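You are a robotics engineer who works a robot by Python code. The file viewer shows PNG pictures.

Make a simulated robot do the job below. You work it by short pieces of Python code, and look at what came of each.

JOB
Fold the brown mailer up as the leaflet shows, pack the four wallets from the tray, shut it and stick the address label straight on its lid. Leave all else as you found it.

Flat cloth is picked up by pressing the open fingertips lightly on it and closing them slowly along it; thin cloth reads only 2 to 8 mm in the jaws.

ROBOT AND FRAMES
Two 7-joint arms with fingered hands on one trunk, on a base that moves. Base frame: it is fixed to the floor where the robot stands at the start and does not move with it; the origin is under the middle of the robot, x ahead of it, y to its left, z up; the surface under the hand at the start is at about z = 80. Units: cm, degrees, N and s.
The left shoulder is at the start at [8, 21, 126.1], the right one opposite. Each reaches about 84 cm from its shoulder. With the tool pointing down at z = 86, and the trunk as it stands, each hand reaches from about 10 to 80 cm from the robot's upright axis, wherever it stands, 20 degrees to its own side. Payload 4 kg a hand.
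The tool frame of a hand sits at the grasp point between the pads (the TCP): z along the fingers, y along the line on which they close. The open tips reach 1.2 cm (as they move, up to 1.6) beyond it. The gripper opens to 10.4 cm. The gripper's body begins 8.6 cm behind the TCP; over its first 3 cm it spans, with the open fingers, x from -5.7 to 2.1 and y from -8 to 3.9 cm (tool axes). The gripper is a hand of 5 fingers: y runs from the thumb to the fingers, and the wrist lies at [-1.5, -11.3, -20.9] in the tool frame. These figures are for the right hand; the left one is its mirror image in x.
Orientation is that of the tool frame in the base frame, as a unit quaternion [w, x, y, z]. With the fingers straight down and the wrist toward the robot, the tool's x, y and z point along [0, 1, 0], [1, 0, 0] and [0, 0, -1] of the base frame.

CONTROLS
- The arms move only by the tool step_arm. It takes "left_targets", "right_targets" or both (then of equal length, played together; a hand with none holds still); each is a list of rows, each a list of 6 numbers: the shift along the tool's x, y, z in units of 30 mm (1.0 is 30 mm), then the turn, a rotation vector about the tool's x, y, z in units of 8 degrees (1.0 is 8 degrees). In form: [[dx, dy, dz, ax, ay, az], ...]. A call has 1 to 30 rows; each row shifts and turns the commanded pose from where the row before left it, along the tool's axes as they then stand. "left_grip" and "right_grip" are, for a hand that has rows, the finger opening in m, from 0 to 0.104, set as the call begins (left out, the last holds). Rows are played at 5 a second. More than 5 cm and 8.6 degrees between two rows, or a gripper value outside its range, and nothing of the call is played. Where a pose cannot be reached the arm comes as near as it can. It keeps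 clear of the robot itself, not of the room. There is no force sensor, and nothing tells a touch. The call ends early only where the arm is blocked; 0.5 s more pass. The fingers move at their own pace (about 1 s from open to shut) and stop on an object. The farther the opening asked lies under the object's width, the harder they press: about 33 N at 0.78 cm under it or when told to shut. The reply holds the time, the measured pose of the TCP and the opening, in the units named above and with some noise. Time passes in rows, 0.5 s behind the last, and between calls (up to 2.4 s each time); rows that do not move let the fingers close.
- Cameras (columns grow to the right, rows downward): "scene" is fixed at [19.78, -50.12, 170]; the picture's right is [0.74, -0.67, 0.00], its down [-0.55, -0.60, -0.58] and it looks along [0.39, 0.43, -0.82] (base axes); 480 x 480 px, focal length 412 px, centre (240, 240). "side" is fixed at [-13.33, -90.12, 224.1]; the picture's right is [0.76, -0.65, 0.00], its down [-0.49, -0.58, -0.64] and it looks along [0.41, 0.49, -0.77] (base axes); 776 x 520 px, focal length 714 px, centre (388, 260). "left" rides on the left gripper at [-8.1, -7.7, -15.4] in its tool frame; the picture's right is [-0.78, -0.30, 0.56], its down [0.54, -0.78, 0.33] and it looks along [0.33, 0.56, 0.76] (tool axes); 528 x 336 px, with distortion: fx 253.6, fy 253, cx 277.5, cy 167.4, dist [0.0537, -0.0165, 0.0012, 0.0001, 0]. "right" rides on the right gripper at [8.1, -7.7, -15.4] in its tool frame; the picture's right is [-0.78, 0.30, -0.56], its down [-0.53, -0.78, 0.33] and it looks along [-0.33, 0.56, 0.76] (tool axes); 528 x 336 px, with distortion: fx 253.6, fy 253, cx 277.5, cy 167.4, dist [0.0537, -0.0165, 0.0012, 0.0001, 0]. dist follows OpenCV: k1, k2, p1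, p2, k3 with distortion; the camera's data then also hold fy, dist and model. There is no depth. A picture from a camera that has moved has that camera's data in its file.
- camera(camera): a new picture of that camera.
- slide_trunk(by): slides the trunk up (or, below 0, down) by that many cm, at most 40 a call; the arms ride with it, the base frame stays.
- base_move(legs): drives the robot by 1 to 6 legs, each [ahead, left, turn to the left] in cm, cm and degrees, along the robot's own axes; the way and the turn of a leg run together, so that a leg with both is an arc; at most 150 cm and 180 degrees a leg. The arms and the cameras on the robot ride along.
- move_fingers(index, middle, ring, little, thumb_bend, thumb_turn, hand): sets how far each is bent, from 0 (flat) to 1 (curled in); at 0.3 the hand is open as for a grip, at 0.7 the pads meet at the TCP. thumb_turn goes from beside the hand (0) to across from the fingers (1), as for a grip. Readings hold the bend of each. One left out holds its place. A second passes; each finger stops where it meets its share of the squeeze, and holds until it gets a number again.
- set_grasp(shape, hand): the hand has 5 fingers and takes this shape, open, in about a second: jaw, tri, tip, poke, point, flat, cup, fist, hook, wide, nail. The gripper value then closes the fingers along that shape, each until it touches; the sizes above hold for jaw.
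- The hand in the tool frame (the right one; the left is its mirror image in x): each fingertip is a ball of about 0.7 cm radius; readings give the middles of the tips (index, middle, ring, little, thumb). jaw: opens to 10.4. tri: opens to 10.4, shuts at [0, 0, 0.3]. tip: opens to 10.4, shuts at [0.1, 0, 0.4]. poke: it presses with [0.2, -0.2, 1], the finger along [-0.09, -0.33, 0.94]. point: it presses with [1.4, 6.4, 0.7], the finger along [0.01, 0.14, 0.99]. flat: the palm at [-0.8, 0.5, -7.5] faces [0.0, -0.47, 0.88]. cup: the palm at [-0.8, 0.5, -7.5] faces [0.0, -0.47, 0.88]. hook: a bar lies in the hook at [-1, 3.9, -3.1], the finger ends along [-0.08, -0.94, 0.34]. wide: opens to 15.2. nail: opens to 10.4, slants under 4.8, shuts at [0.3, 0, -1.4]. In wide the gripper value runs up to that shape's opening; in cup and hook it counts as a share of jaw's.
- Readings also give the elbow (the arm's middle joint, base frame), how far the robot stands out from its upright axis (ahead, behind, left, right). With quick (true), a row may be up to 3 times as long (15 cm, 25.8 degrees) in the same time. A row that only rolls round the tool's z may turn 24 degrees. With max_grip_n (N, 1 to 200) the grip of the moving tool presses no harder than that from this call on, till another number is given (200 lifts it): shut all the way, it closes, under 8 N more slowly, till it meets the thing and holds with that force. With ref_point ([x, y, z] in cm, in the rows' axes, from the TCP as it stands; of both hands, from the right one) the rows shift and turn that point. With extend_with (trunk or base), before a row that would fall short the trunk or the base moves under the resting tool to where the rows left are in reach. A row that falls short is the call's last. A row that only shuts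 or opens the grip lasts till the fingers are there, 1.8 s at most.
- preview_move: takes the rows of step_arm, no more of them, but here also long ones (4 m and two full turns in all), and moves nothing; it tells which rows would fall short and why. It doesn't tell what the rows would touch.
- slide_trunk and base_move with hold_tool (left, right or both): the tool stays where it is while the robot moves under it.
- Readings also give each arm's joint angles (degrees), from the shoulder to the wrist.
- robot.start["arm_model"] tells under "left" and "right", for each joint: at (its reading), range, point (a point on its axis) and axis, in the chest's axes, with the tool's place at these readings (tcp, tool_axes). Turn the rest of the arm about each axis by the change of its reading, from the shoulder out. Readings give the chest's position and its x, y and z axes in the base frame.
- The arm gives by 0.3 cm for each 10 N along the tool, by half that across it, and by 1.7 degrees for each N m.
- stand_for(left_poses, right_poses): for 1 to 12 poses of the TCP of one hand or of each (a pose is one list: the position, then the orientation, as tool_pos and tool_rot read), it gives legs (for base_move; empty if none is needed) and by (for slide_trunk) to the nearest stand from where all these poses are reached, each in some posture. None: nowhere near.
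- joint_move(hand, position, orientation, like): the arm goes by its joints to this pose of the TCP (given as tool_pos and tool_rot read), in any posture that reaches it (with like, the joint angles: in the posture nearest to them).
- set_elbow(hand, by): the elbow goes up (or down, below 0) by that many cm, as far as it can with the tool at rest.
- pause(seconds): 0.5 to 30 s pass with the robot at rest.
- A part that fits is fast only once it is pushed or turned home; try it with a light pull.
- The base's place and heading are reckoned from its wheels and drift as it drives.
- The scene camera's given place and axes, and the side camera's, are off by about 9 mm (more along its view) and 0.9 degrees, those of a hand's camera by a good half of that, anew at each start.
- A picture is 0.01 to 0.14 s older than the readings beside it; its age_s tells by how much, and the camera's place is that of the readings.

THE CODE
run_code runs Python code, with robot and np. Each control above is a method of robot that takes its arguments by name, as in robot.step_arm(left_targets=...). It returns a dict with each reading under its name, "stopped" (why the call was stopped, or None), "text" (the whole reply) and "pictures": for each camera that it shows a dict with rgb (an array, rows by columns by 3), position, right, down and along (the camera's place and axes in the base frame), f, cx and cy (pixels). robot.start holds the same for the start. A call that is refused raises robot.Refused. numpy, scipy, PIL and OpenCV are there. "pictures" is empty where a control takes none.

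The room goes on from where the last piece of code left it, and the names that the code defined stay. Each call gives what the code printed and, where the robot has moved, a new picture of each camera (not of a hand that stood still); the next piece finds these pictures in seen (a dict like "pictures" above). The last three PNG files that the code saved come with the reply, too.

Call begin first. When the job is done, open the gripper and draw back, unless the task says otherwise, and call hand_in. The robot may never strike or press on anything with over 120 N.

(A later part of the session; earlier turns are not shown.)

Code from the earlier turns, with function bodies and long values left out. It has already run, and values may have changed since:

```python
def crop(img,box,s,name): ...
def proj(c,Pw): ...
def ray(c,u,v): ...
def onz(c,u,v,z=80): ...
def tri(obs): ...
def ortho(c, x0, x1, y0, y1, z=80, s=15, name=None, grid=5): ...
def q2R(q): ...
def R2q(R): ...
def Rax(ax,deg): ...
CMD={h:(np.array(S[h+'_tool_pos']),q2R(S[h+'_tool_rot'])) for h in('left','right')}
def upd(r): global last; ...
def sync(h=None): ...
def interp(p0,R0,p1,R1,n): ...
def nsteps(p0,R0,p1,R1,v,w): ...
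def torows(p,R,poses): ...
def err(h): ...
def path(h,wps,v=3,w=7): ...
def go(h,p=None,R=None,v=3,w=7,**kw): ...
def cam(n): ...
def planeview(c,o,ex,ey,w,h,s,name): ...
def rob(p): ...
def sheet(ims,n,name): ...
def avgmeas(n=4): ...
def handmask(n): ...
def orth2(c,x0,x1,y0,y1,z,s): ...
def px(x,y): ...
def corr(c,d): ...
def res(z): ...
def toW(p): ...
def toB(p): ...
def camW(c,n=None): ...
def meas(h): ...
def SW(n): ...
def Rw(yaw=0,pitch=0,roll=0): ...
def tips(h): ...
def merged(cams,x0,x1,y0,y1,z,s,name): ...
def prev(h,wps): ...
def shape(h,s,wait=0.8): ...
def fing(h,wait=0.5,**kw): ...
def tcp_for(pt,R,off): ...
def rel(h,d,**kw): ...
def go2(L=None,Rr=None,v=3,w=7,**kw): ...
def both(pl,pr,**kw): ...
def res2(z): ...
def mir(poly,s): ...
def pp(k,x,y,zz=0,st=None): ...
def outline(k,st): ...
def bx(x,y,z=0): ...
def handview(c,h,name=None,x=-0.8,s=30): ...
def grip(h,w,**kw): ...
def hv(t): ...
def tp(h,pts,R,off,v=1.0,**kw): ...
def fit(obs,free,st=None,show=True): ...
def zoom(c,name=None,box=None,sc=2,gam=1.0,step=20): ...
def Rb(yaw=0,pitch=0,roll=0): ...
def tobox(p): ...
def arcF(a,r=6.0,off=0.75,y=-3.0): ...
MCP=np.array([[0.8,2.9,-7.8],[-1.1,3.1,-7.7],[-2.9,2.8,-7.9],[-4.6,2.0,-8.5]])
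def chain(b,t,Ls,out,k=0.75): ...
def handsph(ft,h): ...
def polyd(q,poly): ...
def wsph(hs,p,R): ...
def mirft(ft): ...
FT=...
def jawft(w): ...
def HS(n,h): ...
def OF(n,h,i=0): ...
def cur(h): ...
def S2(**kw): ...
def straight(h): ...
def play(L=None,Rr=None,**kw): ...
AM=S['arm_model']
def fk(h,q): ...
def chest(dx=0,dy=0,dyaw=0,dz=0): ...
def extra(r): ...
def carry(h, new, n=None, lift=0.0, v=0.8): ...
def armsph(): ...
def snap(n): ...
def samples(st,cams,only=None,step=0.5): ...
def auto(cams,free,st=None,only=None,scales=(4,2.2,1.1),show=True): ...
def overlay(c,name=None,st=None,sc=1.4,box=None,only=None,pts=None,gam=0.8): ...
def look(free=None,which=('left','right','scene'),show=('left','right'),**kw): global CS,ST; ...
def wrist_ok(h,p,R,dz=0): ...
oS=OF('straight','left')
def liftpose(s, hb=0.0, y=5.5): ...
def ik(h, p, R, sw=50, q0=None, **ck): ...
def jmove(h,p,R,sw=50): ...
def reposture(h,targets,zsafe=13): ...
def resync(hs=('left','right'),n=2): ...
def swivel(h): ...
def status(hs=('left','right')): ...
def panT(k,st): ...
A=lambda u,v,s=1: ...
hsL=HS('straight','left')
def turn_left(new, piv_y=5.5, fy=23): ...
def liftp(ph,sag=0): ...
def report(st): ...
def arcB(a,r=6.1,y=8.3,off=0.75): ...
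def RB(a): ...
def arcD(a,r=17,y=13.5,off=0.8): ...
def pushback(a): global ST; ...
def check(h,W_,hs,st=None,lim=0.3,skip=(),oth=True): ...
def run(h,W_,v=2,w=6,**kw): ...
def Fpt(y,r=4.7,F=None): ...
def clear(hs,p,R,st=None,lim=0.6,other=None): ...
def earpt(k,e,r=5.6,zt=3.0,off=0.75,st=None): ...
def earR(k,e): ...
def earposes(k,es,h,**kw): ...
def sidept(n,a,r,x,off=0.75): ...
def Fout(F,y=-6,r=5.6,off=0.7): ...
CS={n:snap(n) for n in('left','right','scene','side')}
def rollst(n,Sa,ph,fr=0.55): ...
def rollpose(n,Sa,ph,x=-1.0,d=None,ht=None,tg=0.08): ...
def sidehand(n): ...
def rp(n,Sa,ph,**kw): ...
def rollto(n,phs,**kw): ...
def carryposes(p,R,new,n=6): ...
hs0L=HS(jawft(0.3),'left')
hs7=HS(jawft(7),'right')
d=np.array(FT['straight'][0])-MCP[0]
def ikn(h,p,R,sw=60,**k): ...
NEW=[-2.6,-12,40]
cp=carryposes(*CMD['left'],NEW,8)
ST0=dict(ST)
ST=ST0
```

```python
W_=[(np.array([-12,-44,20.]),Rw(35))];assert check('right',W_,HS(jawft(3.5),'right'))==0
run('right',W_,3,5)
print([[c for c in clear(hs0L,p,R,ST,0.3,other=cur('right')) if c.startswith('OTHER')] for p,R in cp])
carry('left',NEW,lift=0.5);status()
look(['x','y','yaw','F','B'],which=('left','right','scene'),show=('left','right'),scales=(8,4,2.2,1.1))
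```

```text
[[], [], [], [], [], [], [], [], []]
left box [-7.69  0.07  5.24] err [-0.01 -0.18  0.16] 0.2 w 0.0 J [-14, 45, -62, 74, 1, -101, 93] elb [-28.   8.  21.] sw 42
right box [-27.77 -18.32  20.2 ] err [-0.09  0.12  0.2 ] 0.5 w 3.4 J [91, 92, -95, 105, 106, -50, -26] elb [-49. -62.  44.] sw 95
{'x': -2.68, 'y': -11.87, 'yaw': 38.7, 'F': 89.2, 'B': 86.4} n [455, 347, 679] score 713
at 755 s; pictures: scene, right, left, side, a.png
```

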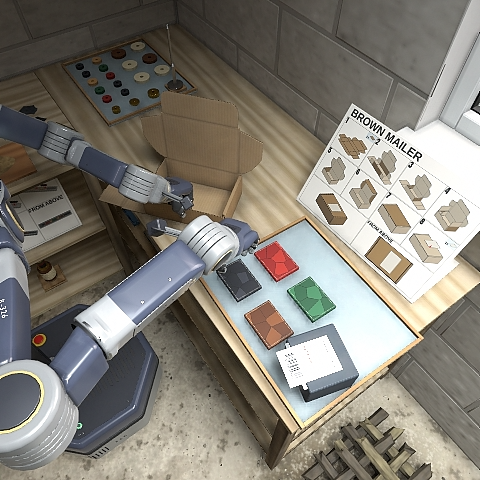

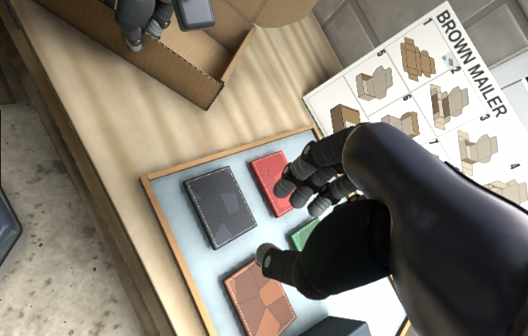

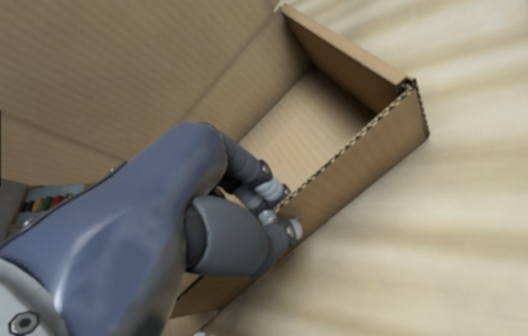

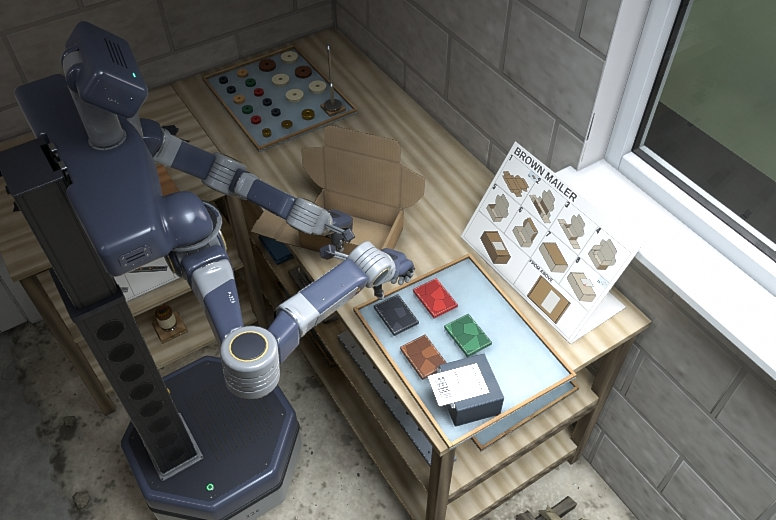

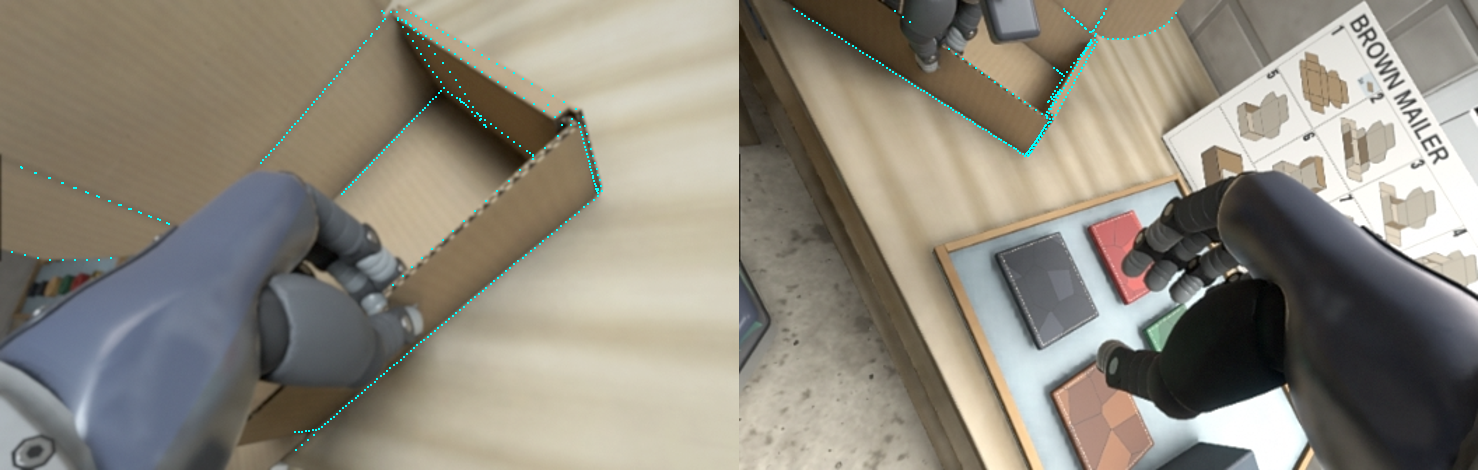

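```python
grip('left',3.6);robot.pause(seconds=0.5);rel('left',[0,0,7],v=2)
W_=[(bx(-8,8,15),Rb(-40)),(bx(-6,21,16),Rw(-40))]
assert check('left',W_,HS(jawft(3.6),'left'))==0
run('left',W_,2.5,5);status(['left'])
look(['x','y','yaw','F','B','eFL','eBL'],which=('left','right','scene'),show=(),scales=(4,2.2,1.1))
grip('right',7.0)
RH=Rb(30);pH=bx(-1.2,-3.5,0.3)
W_=[(bx(-8,-12,17),Rb(15)),(pH+[0,0,12],RH),(pH+[0,0,2.2],RH)]
assert check('right',W_,hs7)==0
run('right',W_,2.5,5);resync();go('right',pH,RH,v=0.6);status()
look(['x','y','yaw','F','B','eFL','eBL'],which=('left','right','scene'),show=('left','right'),scales=(4,2.2,1.1))
```

```text
left box [-6.19 21.03 16.35] err [-0.17 -0.1   0.35] 0.1 w 3.45 J [66, 40, -85, 133, 44, -88, 9] elb [-42.  29.  19.] sw 41
{'x': -2.61, 'y': -11.99, 'yaw': 37.5, 'F': 88.2, 'B': 86.8, 'eFL': 88.9, 'eBL': 83.6} n [862, 406, 963] score 1071
left box [-6.48 21.27 16.31] err [-0.13  0.04 -0.13] 0.0 w 3.45 J [66, 39, -85, 132, 44, -88, 9] elb [-43.  29.  19.] sw 41
right box [-1.   -3.49  1.3 ] err [0.15 0.13 1.  ] 0.5 w 6.95 J [32, 68, -104, 68, 98, -38, -40] elb [-24. -47.  32.] sw 89
{'x': -2.69, 'y': -11.88, 'yaw': 37.3, 'F': 87.4, 'B': 86.8, 'eFL': 92.2, 'eBL': 89.9} n [708, 306, 782] score 815
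at 771 s; pictures: scene, right, left, side, a.png
```

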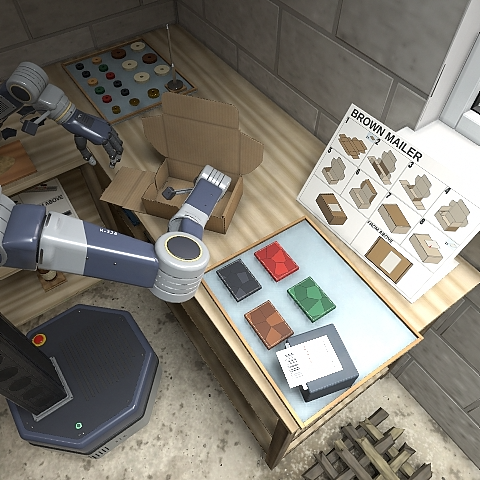

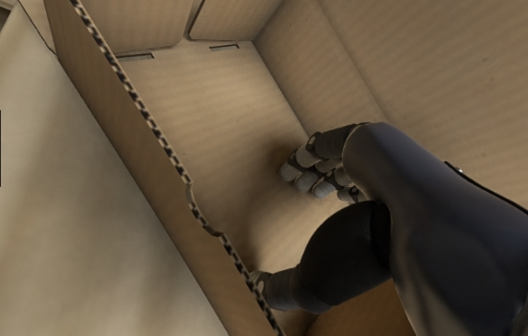

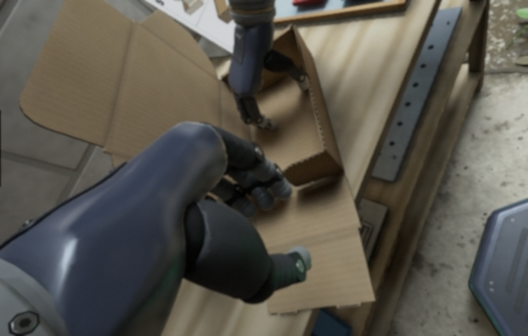

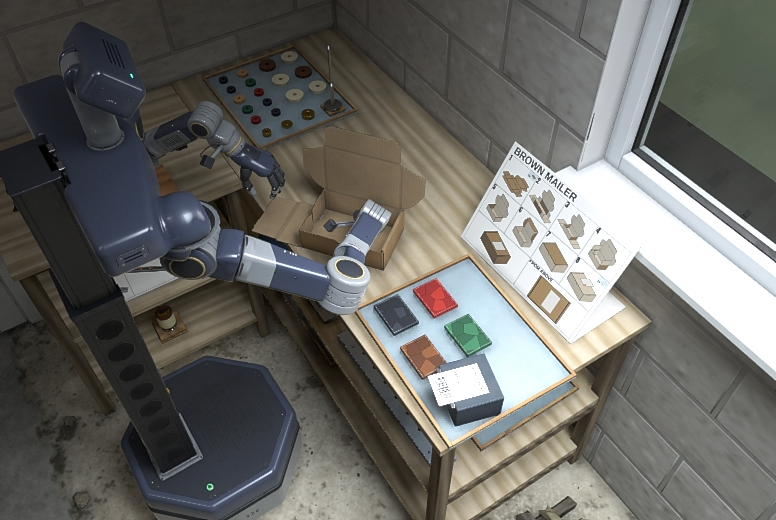

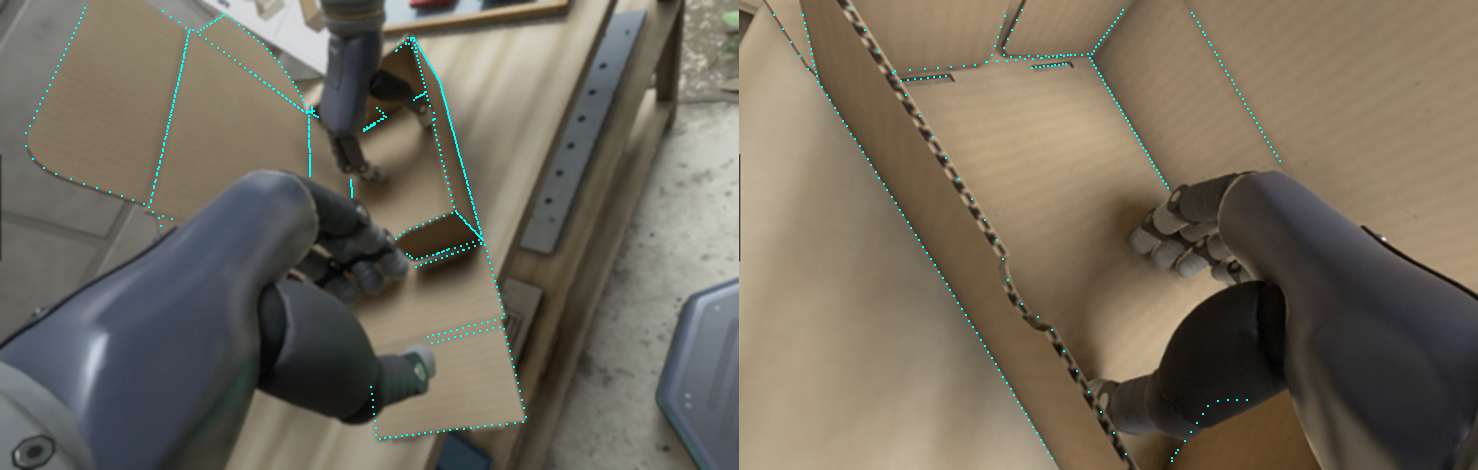

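```python
straight('left');upd(robot.set_elbow(hand='left',by=16));resync(['left']);status(['left'])
RS=Rw(-60,8)
pts=[bx(-5.0,30.2,10),bx(-5.3,29.6,-3.0),bx(-5.3,25.0,-3.0)]
W_=[(tcp_for(q,RS,oS),RS) for q in pts]
print([clear(hsL,p,R,ST,2.0) for p,R in W_],[np.round(q,1) for q in pts])
angs=list(range(0,87,3))
ARC=[(tcp_for(sidept('L',a,np.interp(a,[0,30,75],[13.3,13.0,11.3]),np.interp(a,[0,30,75],[-5.3,-5.1,-2.5]),off=np.interp(a,[0,15,40],[1.9,1.2,0.75])),RS,oS),RS) for a in angs]
for a,(p,R) in zip(angs,ARC):
    c=[x for x in clear(hsL,p,R,S2(SL=a),0.8,other=cur('right'))]
    if c and a%9==0:print(a,c)
print(check('left',W_,hsL),prev('left',W_+ARC[::4]))
```

```text
left box [-6.55 20.92 16.28] err [ 0.    0.   -0.01] 0.1 w 5.05 J [64, 73, -99, 132, 53, -62, 32] elb [-38.  37.  34.] sw 78
[[], ['SIDETABLE:lit3 0.3'], ['IL:ind2 0.5']] [array([-25. ,   9.1,  10. ]), array([-24.8,   8.5,  -3. ]), array([-22. ,   4.8,  -3. ])]
0 ['IL:ind2 -0.5']
9 ['IL:ind2 -0.5']
18 ['IL:ind2 -0.5']
27 ['IL:ind2 -0.3']
36 ['IL:ind2 -0.1']
45 ['IL:ind3 0.0']
54 ['IL:ind3 0.0']
63 ['IL:ind3 0.0']
72 ['IL:ind3 0.0']
81 ['IL:ind3 0.0']
  ! [-2.9 38.7 -5.4] ['SIDETABLE:lit3 0.6']
  ! [-2.9 38.6 -6.8] ['SIDETABLE:lit3 0.3']
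  ! [-2.9 37.5 -6.8] ['SIDETABLE:palm 0.9']
3 every row is in reach
at 779 s; pictures: scene, left, side
```

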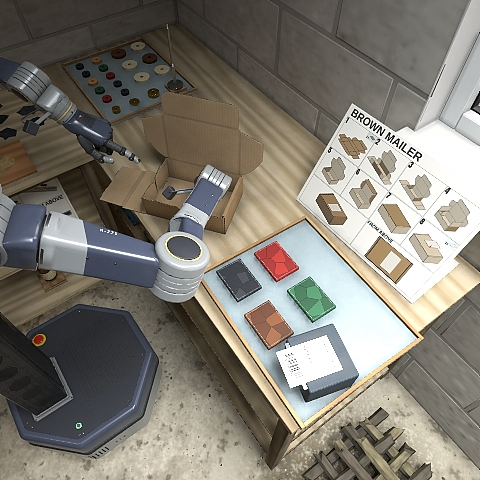

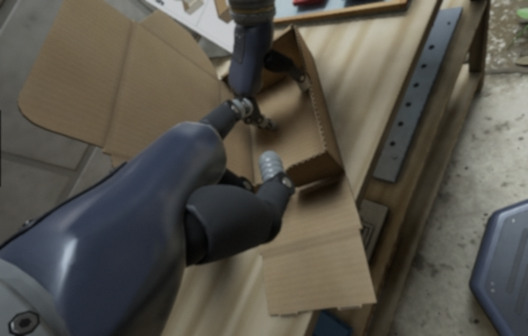

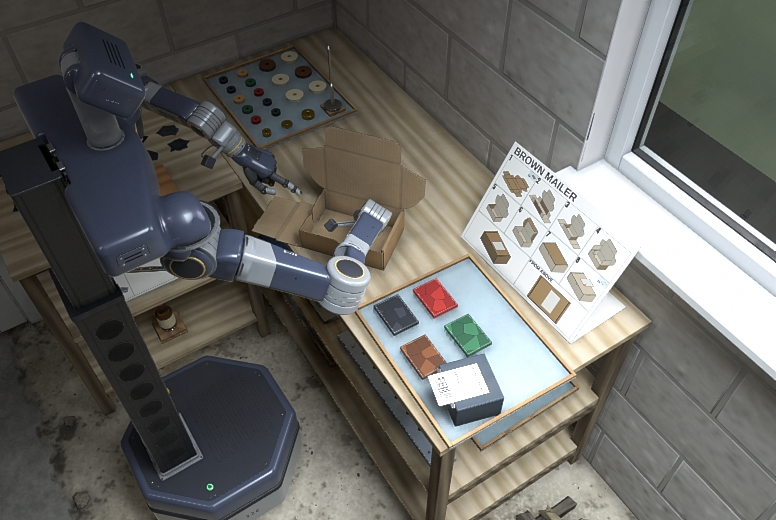

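```python
pts=[bx(-5.2,29.5,10),bx(-5.3,29.0,0.0),bx(-5.3,27.9,-1.5),bx(-5.3,25.0,-3.0)]
W_=[(tcp_for(q,RS,oS),RS) for q in pts]
print([clear(hsL,p,R,ST,2.0) for p,R in W_])
assert check('left',W_,hsL)==0
run('left',W_[:1],1.5,4);status(['left']);resync(['left'])
run('left',W_[1:2],1.2,4);status(['left']);print(np.round(tobox(tips('left')[0]),2))
look(None,show=('left','scene'))
```

```text
[[], ['IL:ind3 1.4'], ['IL:ind3 1.1'], ['IL:ind2 0.5']]
left box [-2.67 38.44  5.72] err [ 0.18  0.06 -0.46] 0.4 w 5.05 J [107, 81, -128, 113, 118, -39, -83] elb [-59.  38.  39.] sw 104
left box [-3.02 38.01 -3.82] err [-0.07 -0.04  0.  ] 0.3 w 5.05 J [106, 67, -136, 99, 114, -35, -92] elb [-58.  37.  32.] sw 102
[-5.38 29.04 -0.1 ]
at 785 s; pictures: scene, left, side, a.png
```

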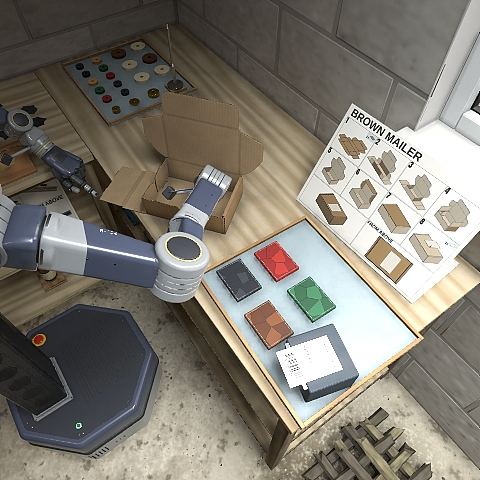

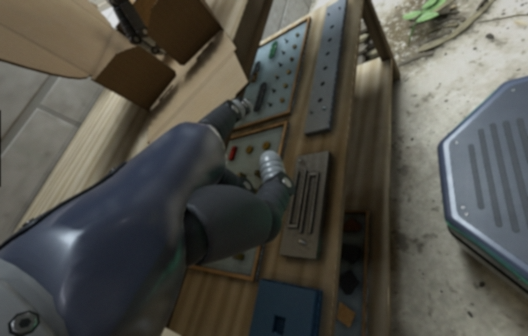

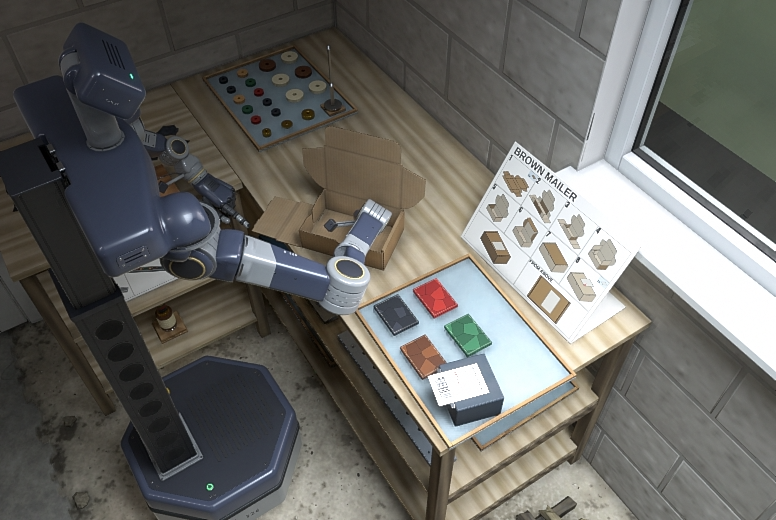

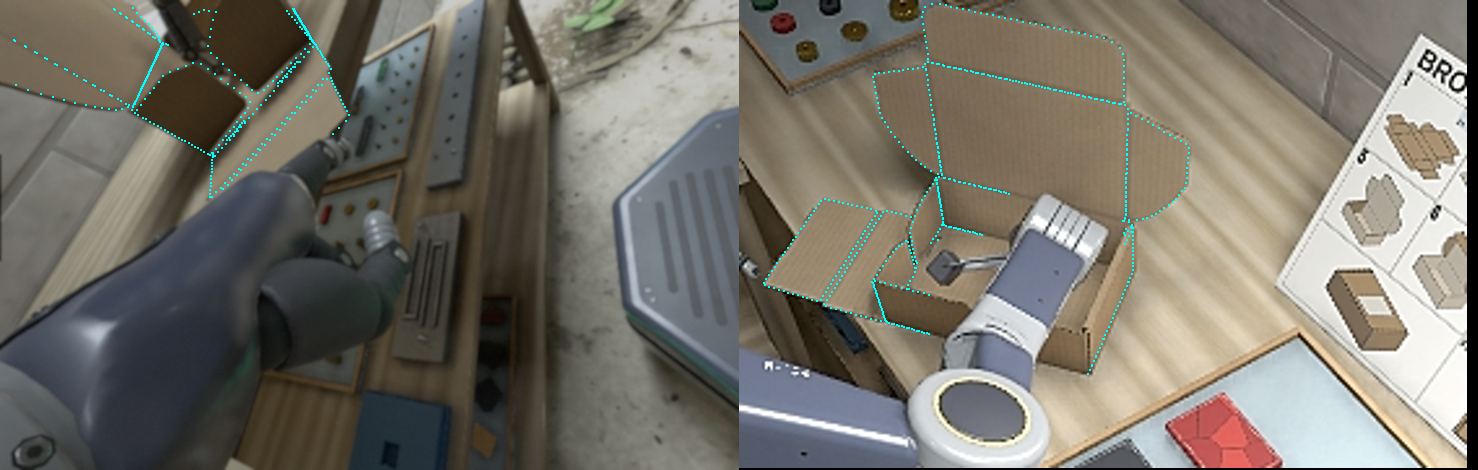

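```python
run('left',W_[2:],0.8,4);status(['left']);print(np.round(tobox(tips('left')[0]),2))
t=prev('left',ARC[::2]);assert 'every' in t,t
run('left',ARC[:14],0.7);status();run('left',ARC[14:],0.7);status()
ST['SL']=85;look(['x','y','yaw','SL','rL'],which=('left','right','scene'),show=('left','scene'),scales=(6,4,2.2,1.1))
```

```text
left box [-3.1  34.02 -6.72] err [-0.14 -0.08  0.1 ] 0.2 w 5.05 J [98, 62, -137, 95, 111, -29, -88] elb [-54.  37.  30.] sw 98
[-5.45 25.05 -3.  ]
left box [-2.18 31.12  3.88] err [-0.03  0.1   0.24] 0.3 w 5.18 J [90, 78, -130, 111, 110, -25, -67] elb [-50.  40.  38.] sw 104
right box [-0.82 -3.7   1.52] err [0.33 0.18 1.22] 0.4 w 6.86 J [32, 68, -104, 68, 98, -38, -40] elb [-24. -48.  32.] sw 88
left box [-0.08 22.49  7.54] err [ 0.13 -0.08  0.11] 0.4 w 4.59 J [66, 86, -126, 109, 110, -16, -45] elb [-38.  39.  42.] sw 110
right box [-0.8  -3.71  1.52] err [0.35 0.18 1.22] 0.4 w 6.86 J [32, 68, -104, 67, 98, -38, -40] elb [-24. -47.  32.] sw 88
{'x': -2.57, 'y': -11.99, 'yaw': 37.6, 'SL': 86.4, 'rL': -5.6} n [506, 304, 765] score 673
at 797 s; pictures: scene, left, side, a.png
```

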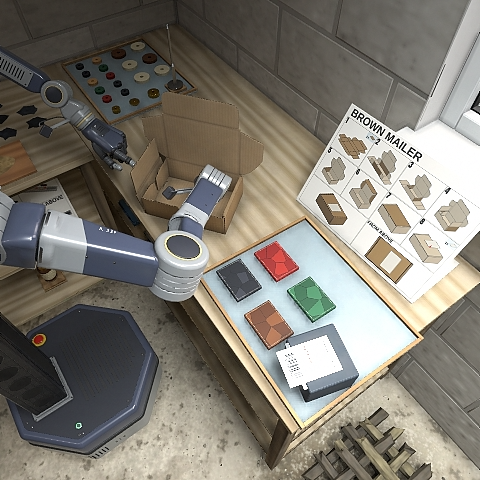

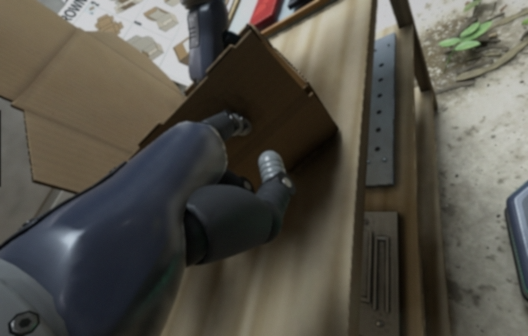

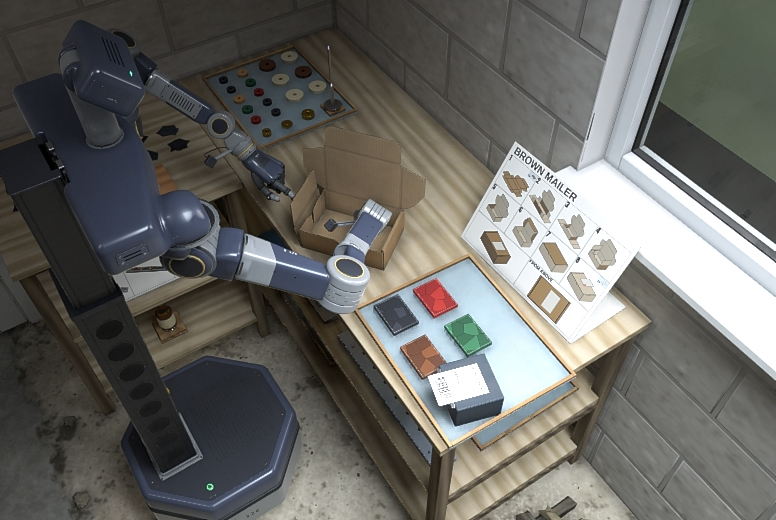

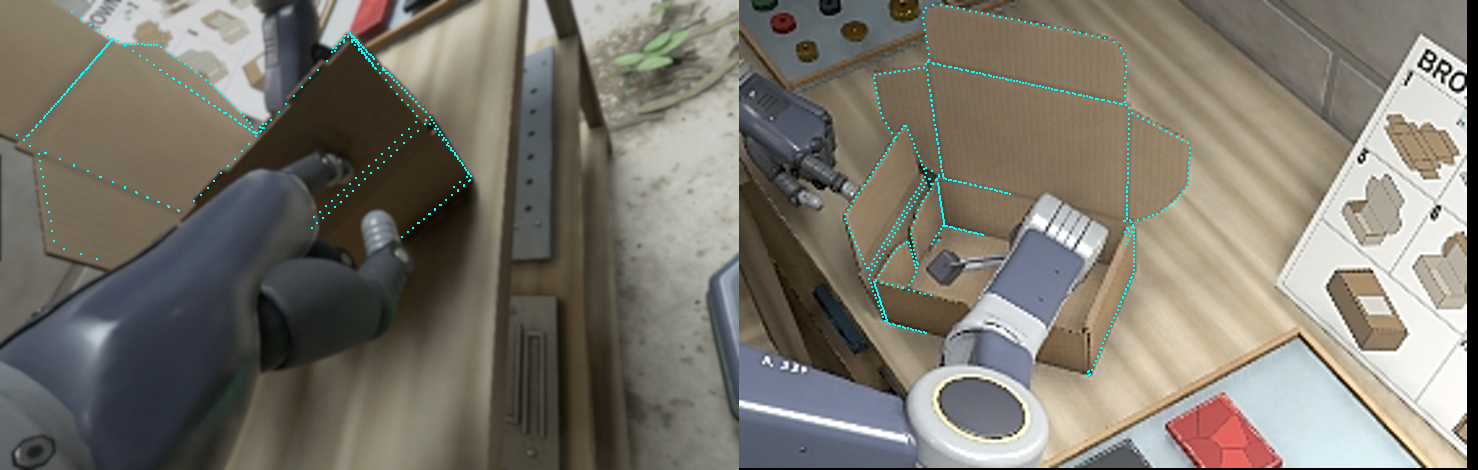

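```python
run('left',ARC[:12:-1],1.2);rel('left',Rax('z',ST['yaw'])@[0,3.5,2],v=1.5)
ST['SL']=45;ST['rL']=0;look(['x','y','yaw','SL','rL'],which=('left','right','scene'),show=('left','right'),scales=(8,4,2.2,1.1));status()
hs65L=HS(jawft(6.5),'left')
P0=rp('L',42,0)
W_=[(bx(-1,30,16),P0[1]),(P0[0]+bx(0,2,1)-bx(0,0,0),P0[1]),P0[:2]]
print(P0[3],check('left',W_[:1],hsL),check('left',W_,hs65L))
print(prev('left',W_+[rp('L',*a)[:2] for a in[(55,1),(70,5),(90,10),(90,50),(90,90),(90,130),(90,180)]]))
```

```text
{'x': -2.67, 'y': -11.88, 'yaw': 37.3, 'SL': 51.7, 'rL': -1.1} n [746, 303, 773] score 806
left box [-2.15 34.4   5.87] err [ 0.14 -0.07  0.23] 0.4 w 5.08 J [98, 80, -128, 113, 115, -32, -74] elb [-55.  40.  39.] sw 104
right box [-0.83 -3.69  1.52] err [0.34 0.18 1.22] 0.6 w 6.86 J [32, 68, -104, 67, 98, -38, -40] elb [-24. -47.  32.] sw 88
left hand would fall short: row 1 (row 1: joint 1, 5 at its end (1 is at the shoulder); short by 1.5 cm and 5.0 degrees; another posture of the arm reaches the last pose; with extend_with the robot looks for a place from which the rows are in reach)
left hand would fall short: row 1 (row 1: joint 1, 5 at its end (1 is at the shoulder); short by 1.5 cm and 5.0 degrees; another posture of the arm reaches the last pose; with extend_with the robot looks for a place from which the rows are in reach)
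40.08296494473113 100 100
left hand would fall short: row 1 (row 1: joint 1, 5 at its end (1 is at the shoulder); short by 1.5 cm and 5.0 degrees; another posture of the arm reaches the last pose; with extend_with the robot looks for a place from which the rows are in reach)
at 802 s; pictures: scene, left, side, a.png
```

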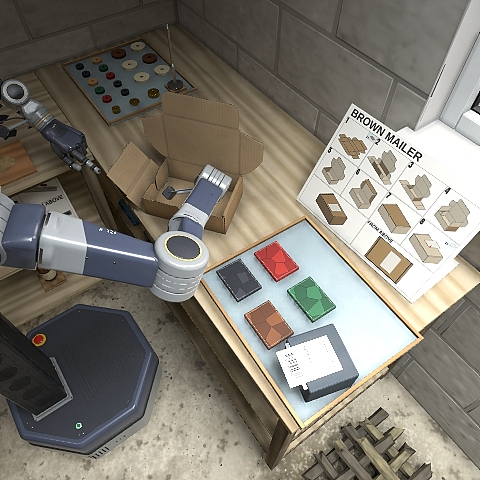

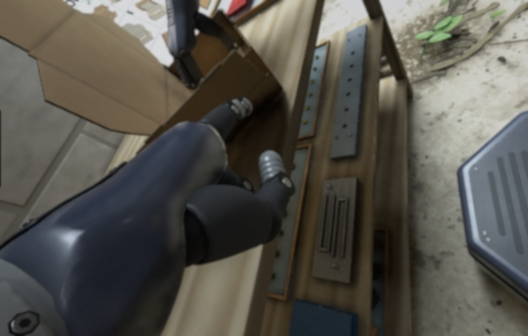

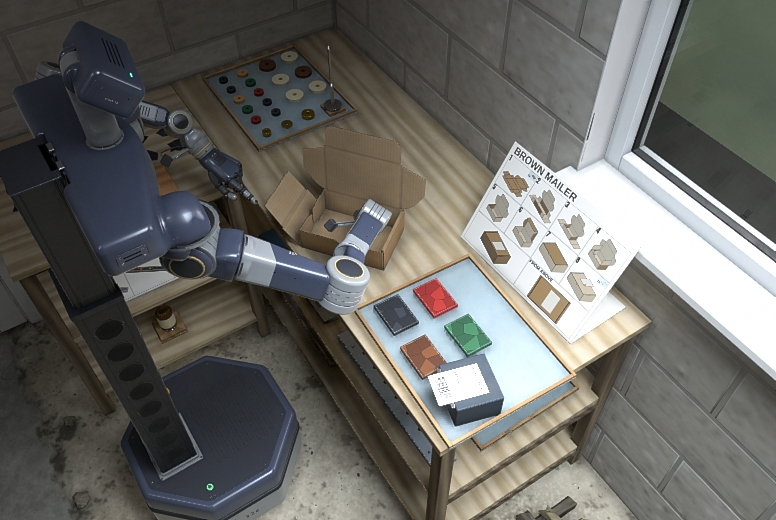

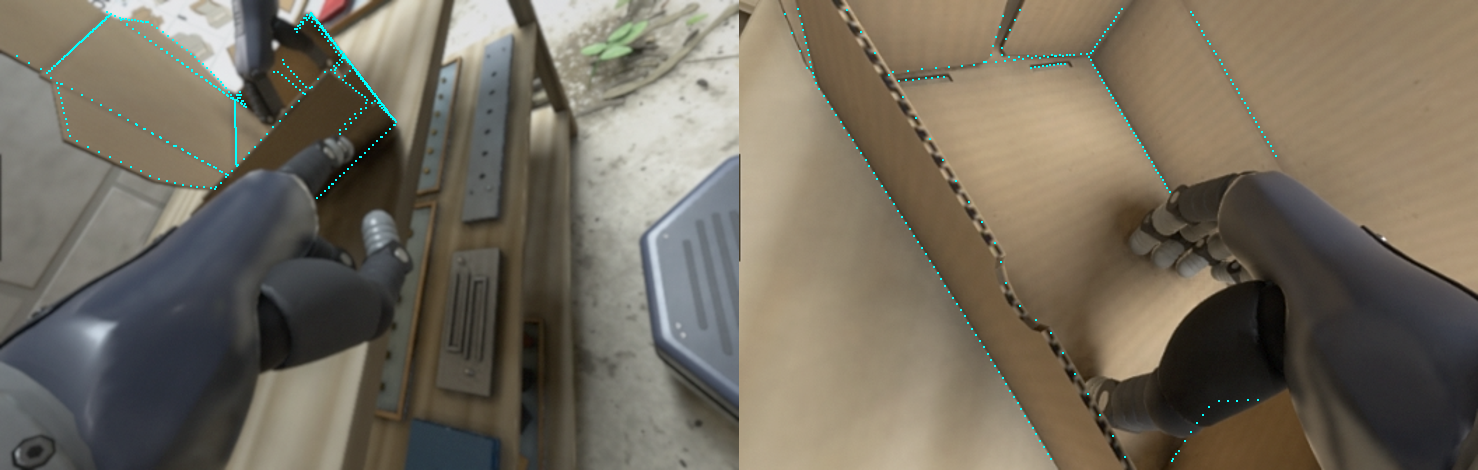

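```python
ST0=dict(ST)
for NEW in([0,-10,15],[0,-12,20],[2,-12,25]):
    ST.update(x=NEW[0],y=NEW[1],yaw=NEW[2]);print(NEW)
    for a in[(48,0),(70,5),(90,50),(90,110),(90,180)]:print('   ',ikn('left',*rp('L',*a)[:2],75))
    print('  hold',ikn('right',bx(-1.2,-4,1.3),Rb(40),70))
ST=ST0
```

```text
[0, -10, 15]
    ([65, 56, -92, 54, 143, -78, -108], 0.0, [-40.0, 34.0, 26.0])
    ([64, 60, -93, 67, 140, -66, -98], 0.0, [-39.0, 35.0, 28.0])
    ([52, 61, -94, 72, 134, -52, -88], 0.0, [-34.0, 33.0, 28.0])
    ([45, 60, -94, 69, 118, -48, -76], 0.0, [-32.0, 31.0, 28.0])
    ([38, 62, -92, 69, 93, -54, -54], 0.0, [-29.0, 29.0, 29.0])
  hold ([31, 58, -90, 69, 70, -44, -18], 0.0, [-26.0, -46.0, 27.0])
[0, -12, 20]
    ([74, 55, -100, 69, 143, -66, -106], 0.0, [-44.0, 35.0, 26.0])
    ([70, 59, -99, 79, 138, -55, -94], 0.0, [-42.0, 36.0, 28.0])
    ([55, 60, -98, 80, 130, -41, -81], 0.0, [-35.0, 33.0, 28.0])
    ([46, 60, -97, 76, 112, -39, -66], 0.0, [-32.0, 31.0, 28.0])
    ([38, 61, -94, 74, 87, -50, -42], 0.0, [-29.0, 29.0, 29.0])
  hold ([32, 58, -88, 66, 79, -46, -31], 0.0, [-27.0, -46.0, 27.0])
[2, -12, 25]
    ([78, 54, -103, 74, 143, -58, -105], 0.0, [-46.0, 35.0, 25.0])
    ([72, 58, -101, 83, 138, -47, -92], 0.0, [-43.0, 36.0, 27.0])
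    ([55, 60, -98, 81, 127, -35, -77], 0.0, [-35.0, 33.0, 28.0])
    ([45, 59, -97, 76, 108, -35, -59], 0.0, [-32.0, 31.0, 28.0])
    ([37, 62, -94, 74, 83, -48, -35], 0.0, [-29.0, 28.0, 29.0])
  hold ([27, 60, -84, 56, 87, -49, -45], 0.0, [-25.0, -44.0, 28.0])
at 802 s; pictures: none, as the robot has not moved
```

```python
W_=[(np.array([-24,24,16.]),Rw(-60,8))];assert check('left',W_,hsL)==0
run('left',W_,2.5,5)
rel('right',[0,0,2.5],v=1);resync()
W_=[(CMD['right'][0]+[0,0,9],CMD['right'][1]),(bx(-8.0,0.5,11.5),Rb(11,0))]
assert check('right',W_,hs7,skip=('bot','table'))==0
run('right',W_);grip('right',3.6);robot.pause(seconds=0.5)
go('right',Fpt(0.5,5.0,87),v=1.5);grip('right',0);robot.pause(seconds=0.5);status(['right'])
carry('right',[0,-11.5,18],lift=0.5)
grip('right',3.6);robot.pause(seconds=0.5);rel('right',[0,0,7],v=2)
look(['x','y','yaw','F','B','SL'],which=('left','right','scene'),show=('left','right'),scales=(8,4,2.2,1.1));status()
```

```text
right box [-7.64  0.6   5.1 ] err [0.16 0.24 0.02] 0.3 w 0.12 J [42, 75, -116, 98, 52, -33, 28] elb [-26. -52.  37.] sw 95
{'x': -0.0, 'y': -12.13, 'yaw': 12.8, 'F': 87.7, 'B': 86.2, 'SL': 42.5} n [928, 622, 770] score 1141
left box [-15.23  40.72  15.86] err [-0.04  0.14 -0.21] 0.1 w 5.08 J [105, 90, -108, 105, 133, -58, -82] elb [-58.  39.  44.] sw 101
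right box [-7.77  0.36 11.96] err [ 0.03 -0.03 -0.12] 0.3 w 3.5 J [36, 73, -99, 104, 43, -59, 51] elb [-25. -50.  35.] sw 82
at 820 s; pictures: scene, right, left, side, a.png
```

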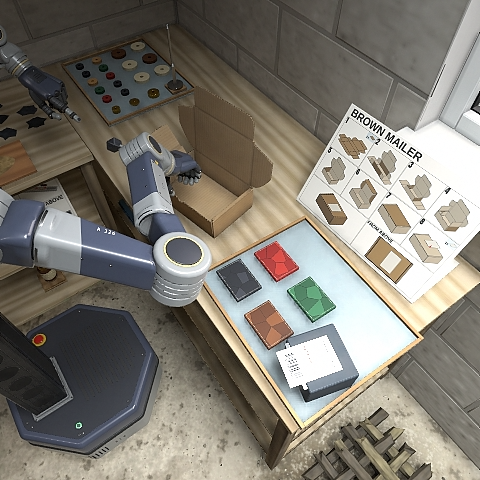

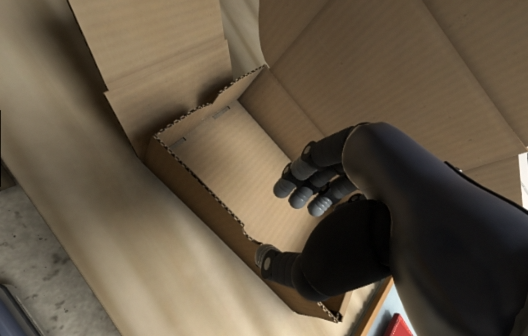

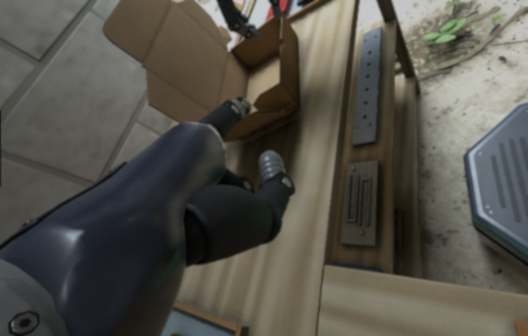

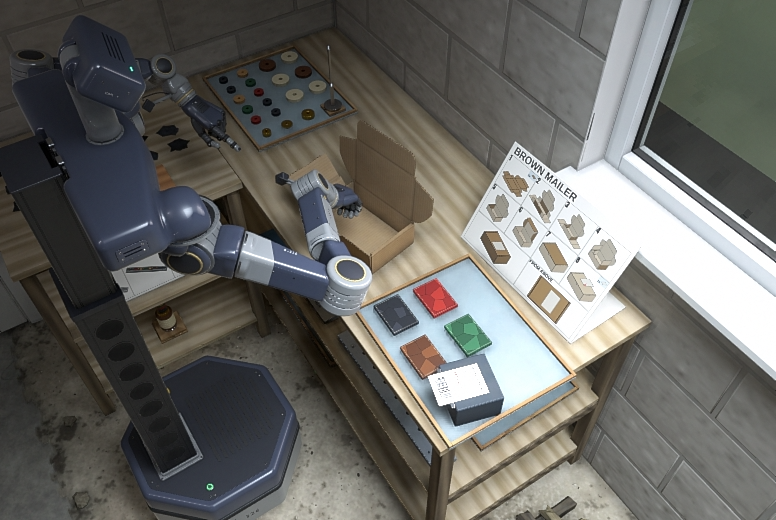

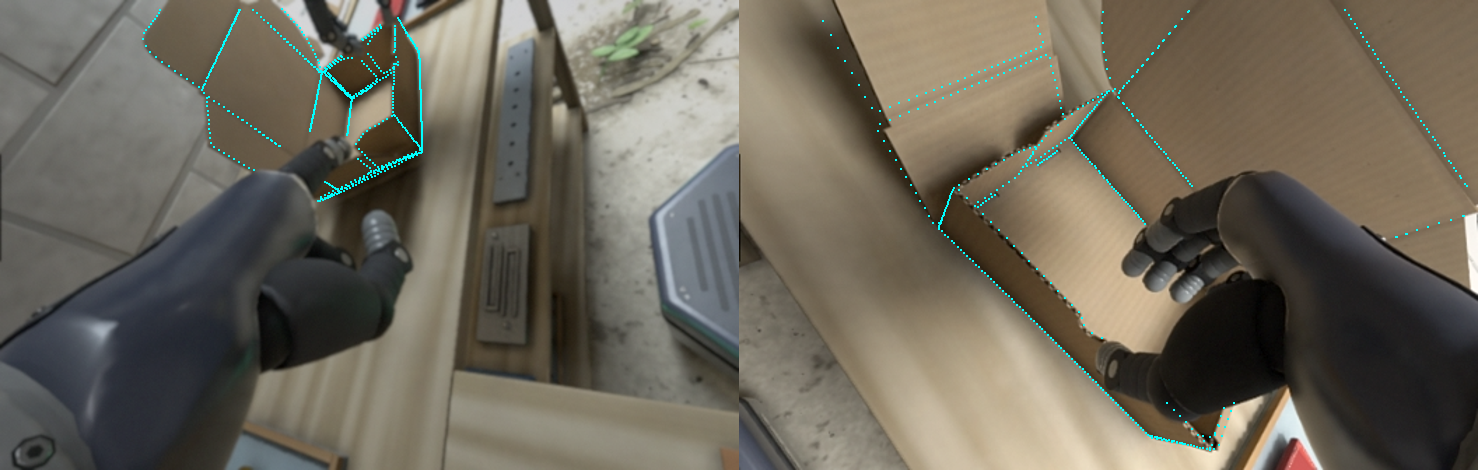

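```python
ST['SL']=52;ST=auto([CS['right'],CS['scene']],['SL','rL','eFL','eBL'],scales=(3,2.2,1.1))
grip('right',7.0)
RH=Rb(45);pH=bx(-1.2,-4.0,0.3)
W_=[(pH+[0,0,11.5],RH),(pH+[0,0,2.2],RH)]
assert check('right',W_,hs7)==0
run('right',W_,2.5,5);resync();go('right',pH,RH,v=0.6)
shape('left','jaw');grip('left',6.5)
P0=rp('L',44,0)
W_=[(bx(-1,30,16),P0[1]),(P0[0]+bx(0,2,1)-bx(0,0,0),P0[1]),P0[:2]]
print(check('left',W_,hs65L))
print(prev('left',W_+[rp('L',*a)[:2] for a in[(55,1),(70,5),(90,10),(90,50),(90,90),(90,130),(90,180)]]))
for a in[(90,50),(90,90),(90,130),(90,180)]:
    p,R,w,*_=rp('L',*a);print(a,clear(HS(jawft(min(w,6.5)),'left'),p,R,rollst('L',*a),0.0,other=cur('right')))
status();look(['x','y','yaw','F','B'],which=('right','left'))
```

```text
{'SL': 49.3, 'rL': 3.7, 'eFL': 92.0, 'eBL': 88.8} n [622, 769] score 601
0
every row is in reach
(90, 50) ['IL:mid3 -0.1']
(90, 90) ['IL:mid3 -0.1']
(90, 130) ['IL:mid3 -0.1']
(90, 180) ['IL:mid3 -0.0']
left box [-15.38  40.7   16.09] err [-0.08 -0.06  0.09] 0.1 w 6.6 J [105, 90, -108, 105, 132, -58, -82] elb [-59.  39.  44.] sw 101
right box [-1.09 -3.86  1.46] err [0.07 0.16 1.16] 0.7 w 6.87 J [34, 65, -101, 69, 85, -36, -25] elb [-25. -48.  31.] sw 84
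{'x': 0.14, 'y': -12.13, 'yaw': 12.8, 'F': 87.7, 'B': 85.9} n [345, 809] score 703
at 830 s; pictures: scene, right, left, side, a.png
```

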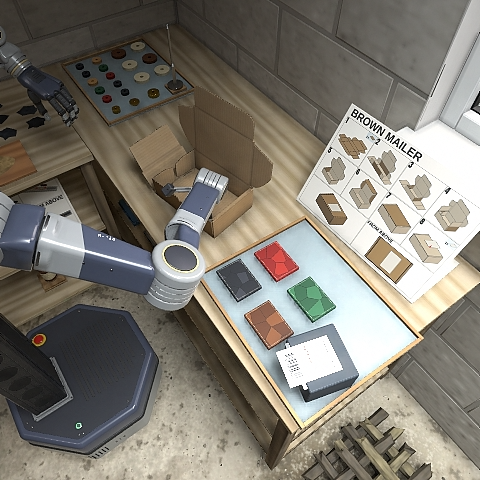

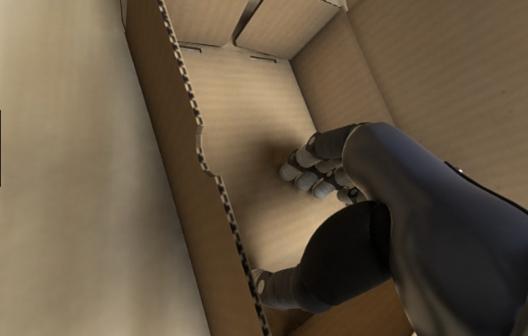

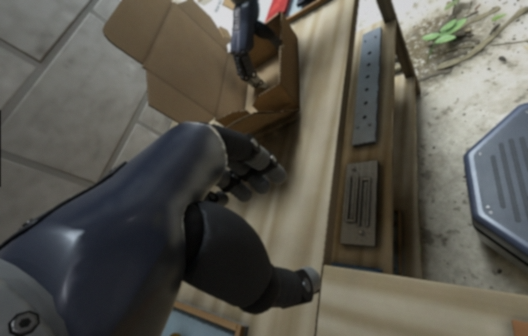

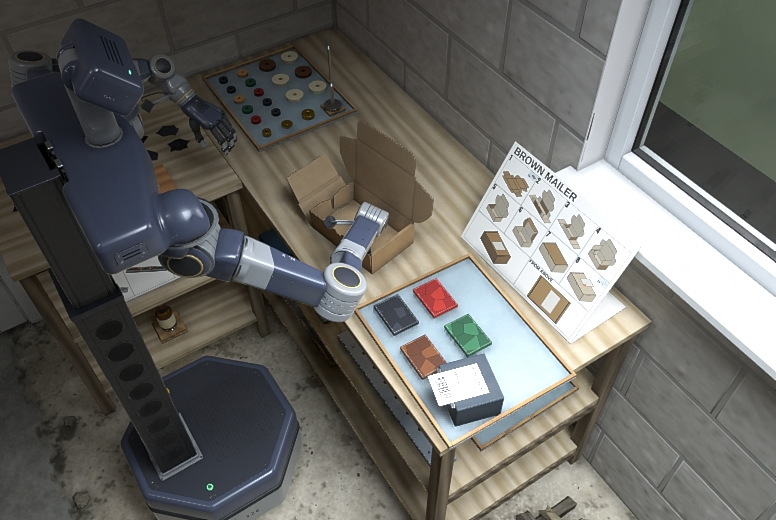

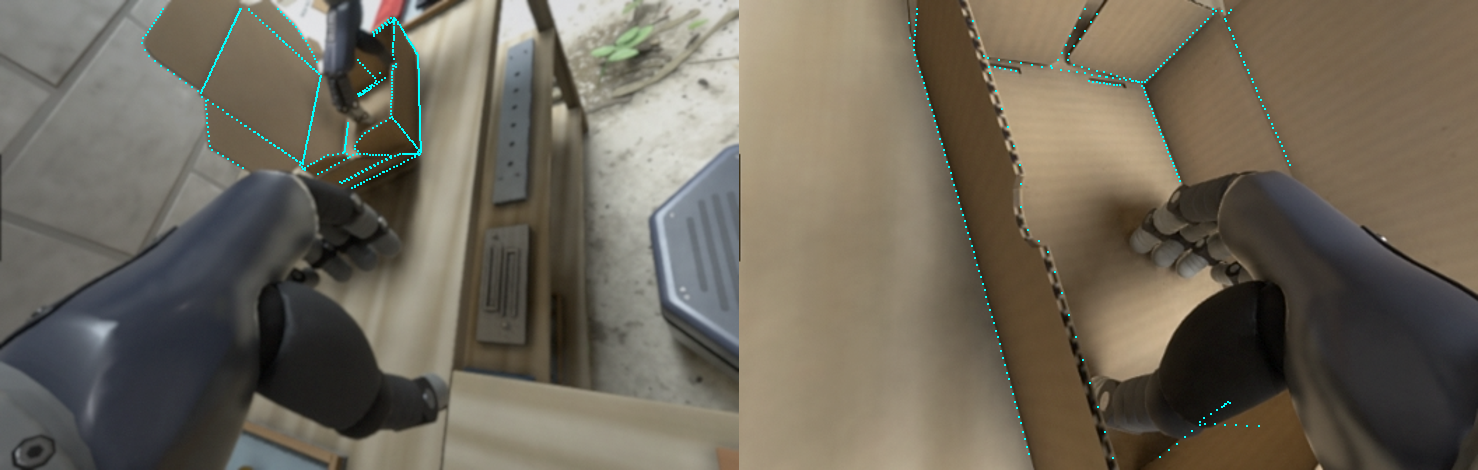

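```python
P0=rp('L',44,0)
W_=[(bx(-1,30,16),P0[1]),(P0[0]+bx(0,2,1)-bx(0,0,0),P0[1]),P0[:2]]
run('left',W_[:1],2,4);run('left',W_[1:],1.2,4);status(['left']);resync(['left']);go('left',*P0[:2])
seq=[(s,np.interp(s,[50,90],[0,8])) for s in range(45,91,5)]+[(90,p) for p in range(15,51,7)]
run('left',[rp('L',*a)[:2] for a in seq],0.6,3);status()
ST=rollst('L',90,50);look(['SL','rL','IL'],which=('left','right'),scales=(6,4,2.2,1.1))
```

```text
left box [-0.89 25.19  7.3 ] err [ 0.21 -0.46  0.15] 0.4 w 6.61 J [61, 54, -87, 52, 138, -79, -108] elb [-39.  33.  25.] sw 70
left box [-1.22 11.17 10.57] err [-0.23  0.04  0.  ] 0.4 w 6.6 J [49, 58, -90, 70, 130, -53, -86] elb [-33.  32.  27.] sw 71
right box [-1.25 -3.89  1.43] err [0.07 0.1  1.13] 0.5 w 6.93 J [33, 65, -101, 69, 85, -36, -25] elb [-25. -48.  31.] sw 84
{'SL': 87.2, 'rL': 31.6, 'IL': 21.0} n [569, 328] score 563
at 846 s; pictures: scene, left, side, a.png
```

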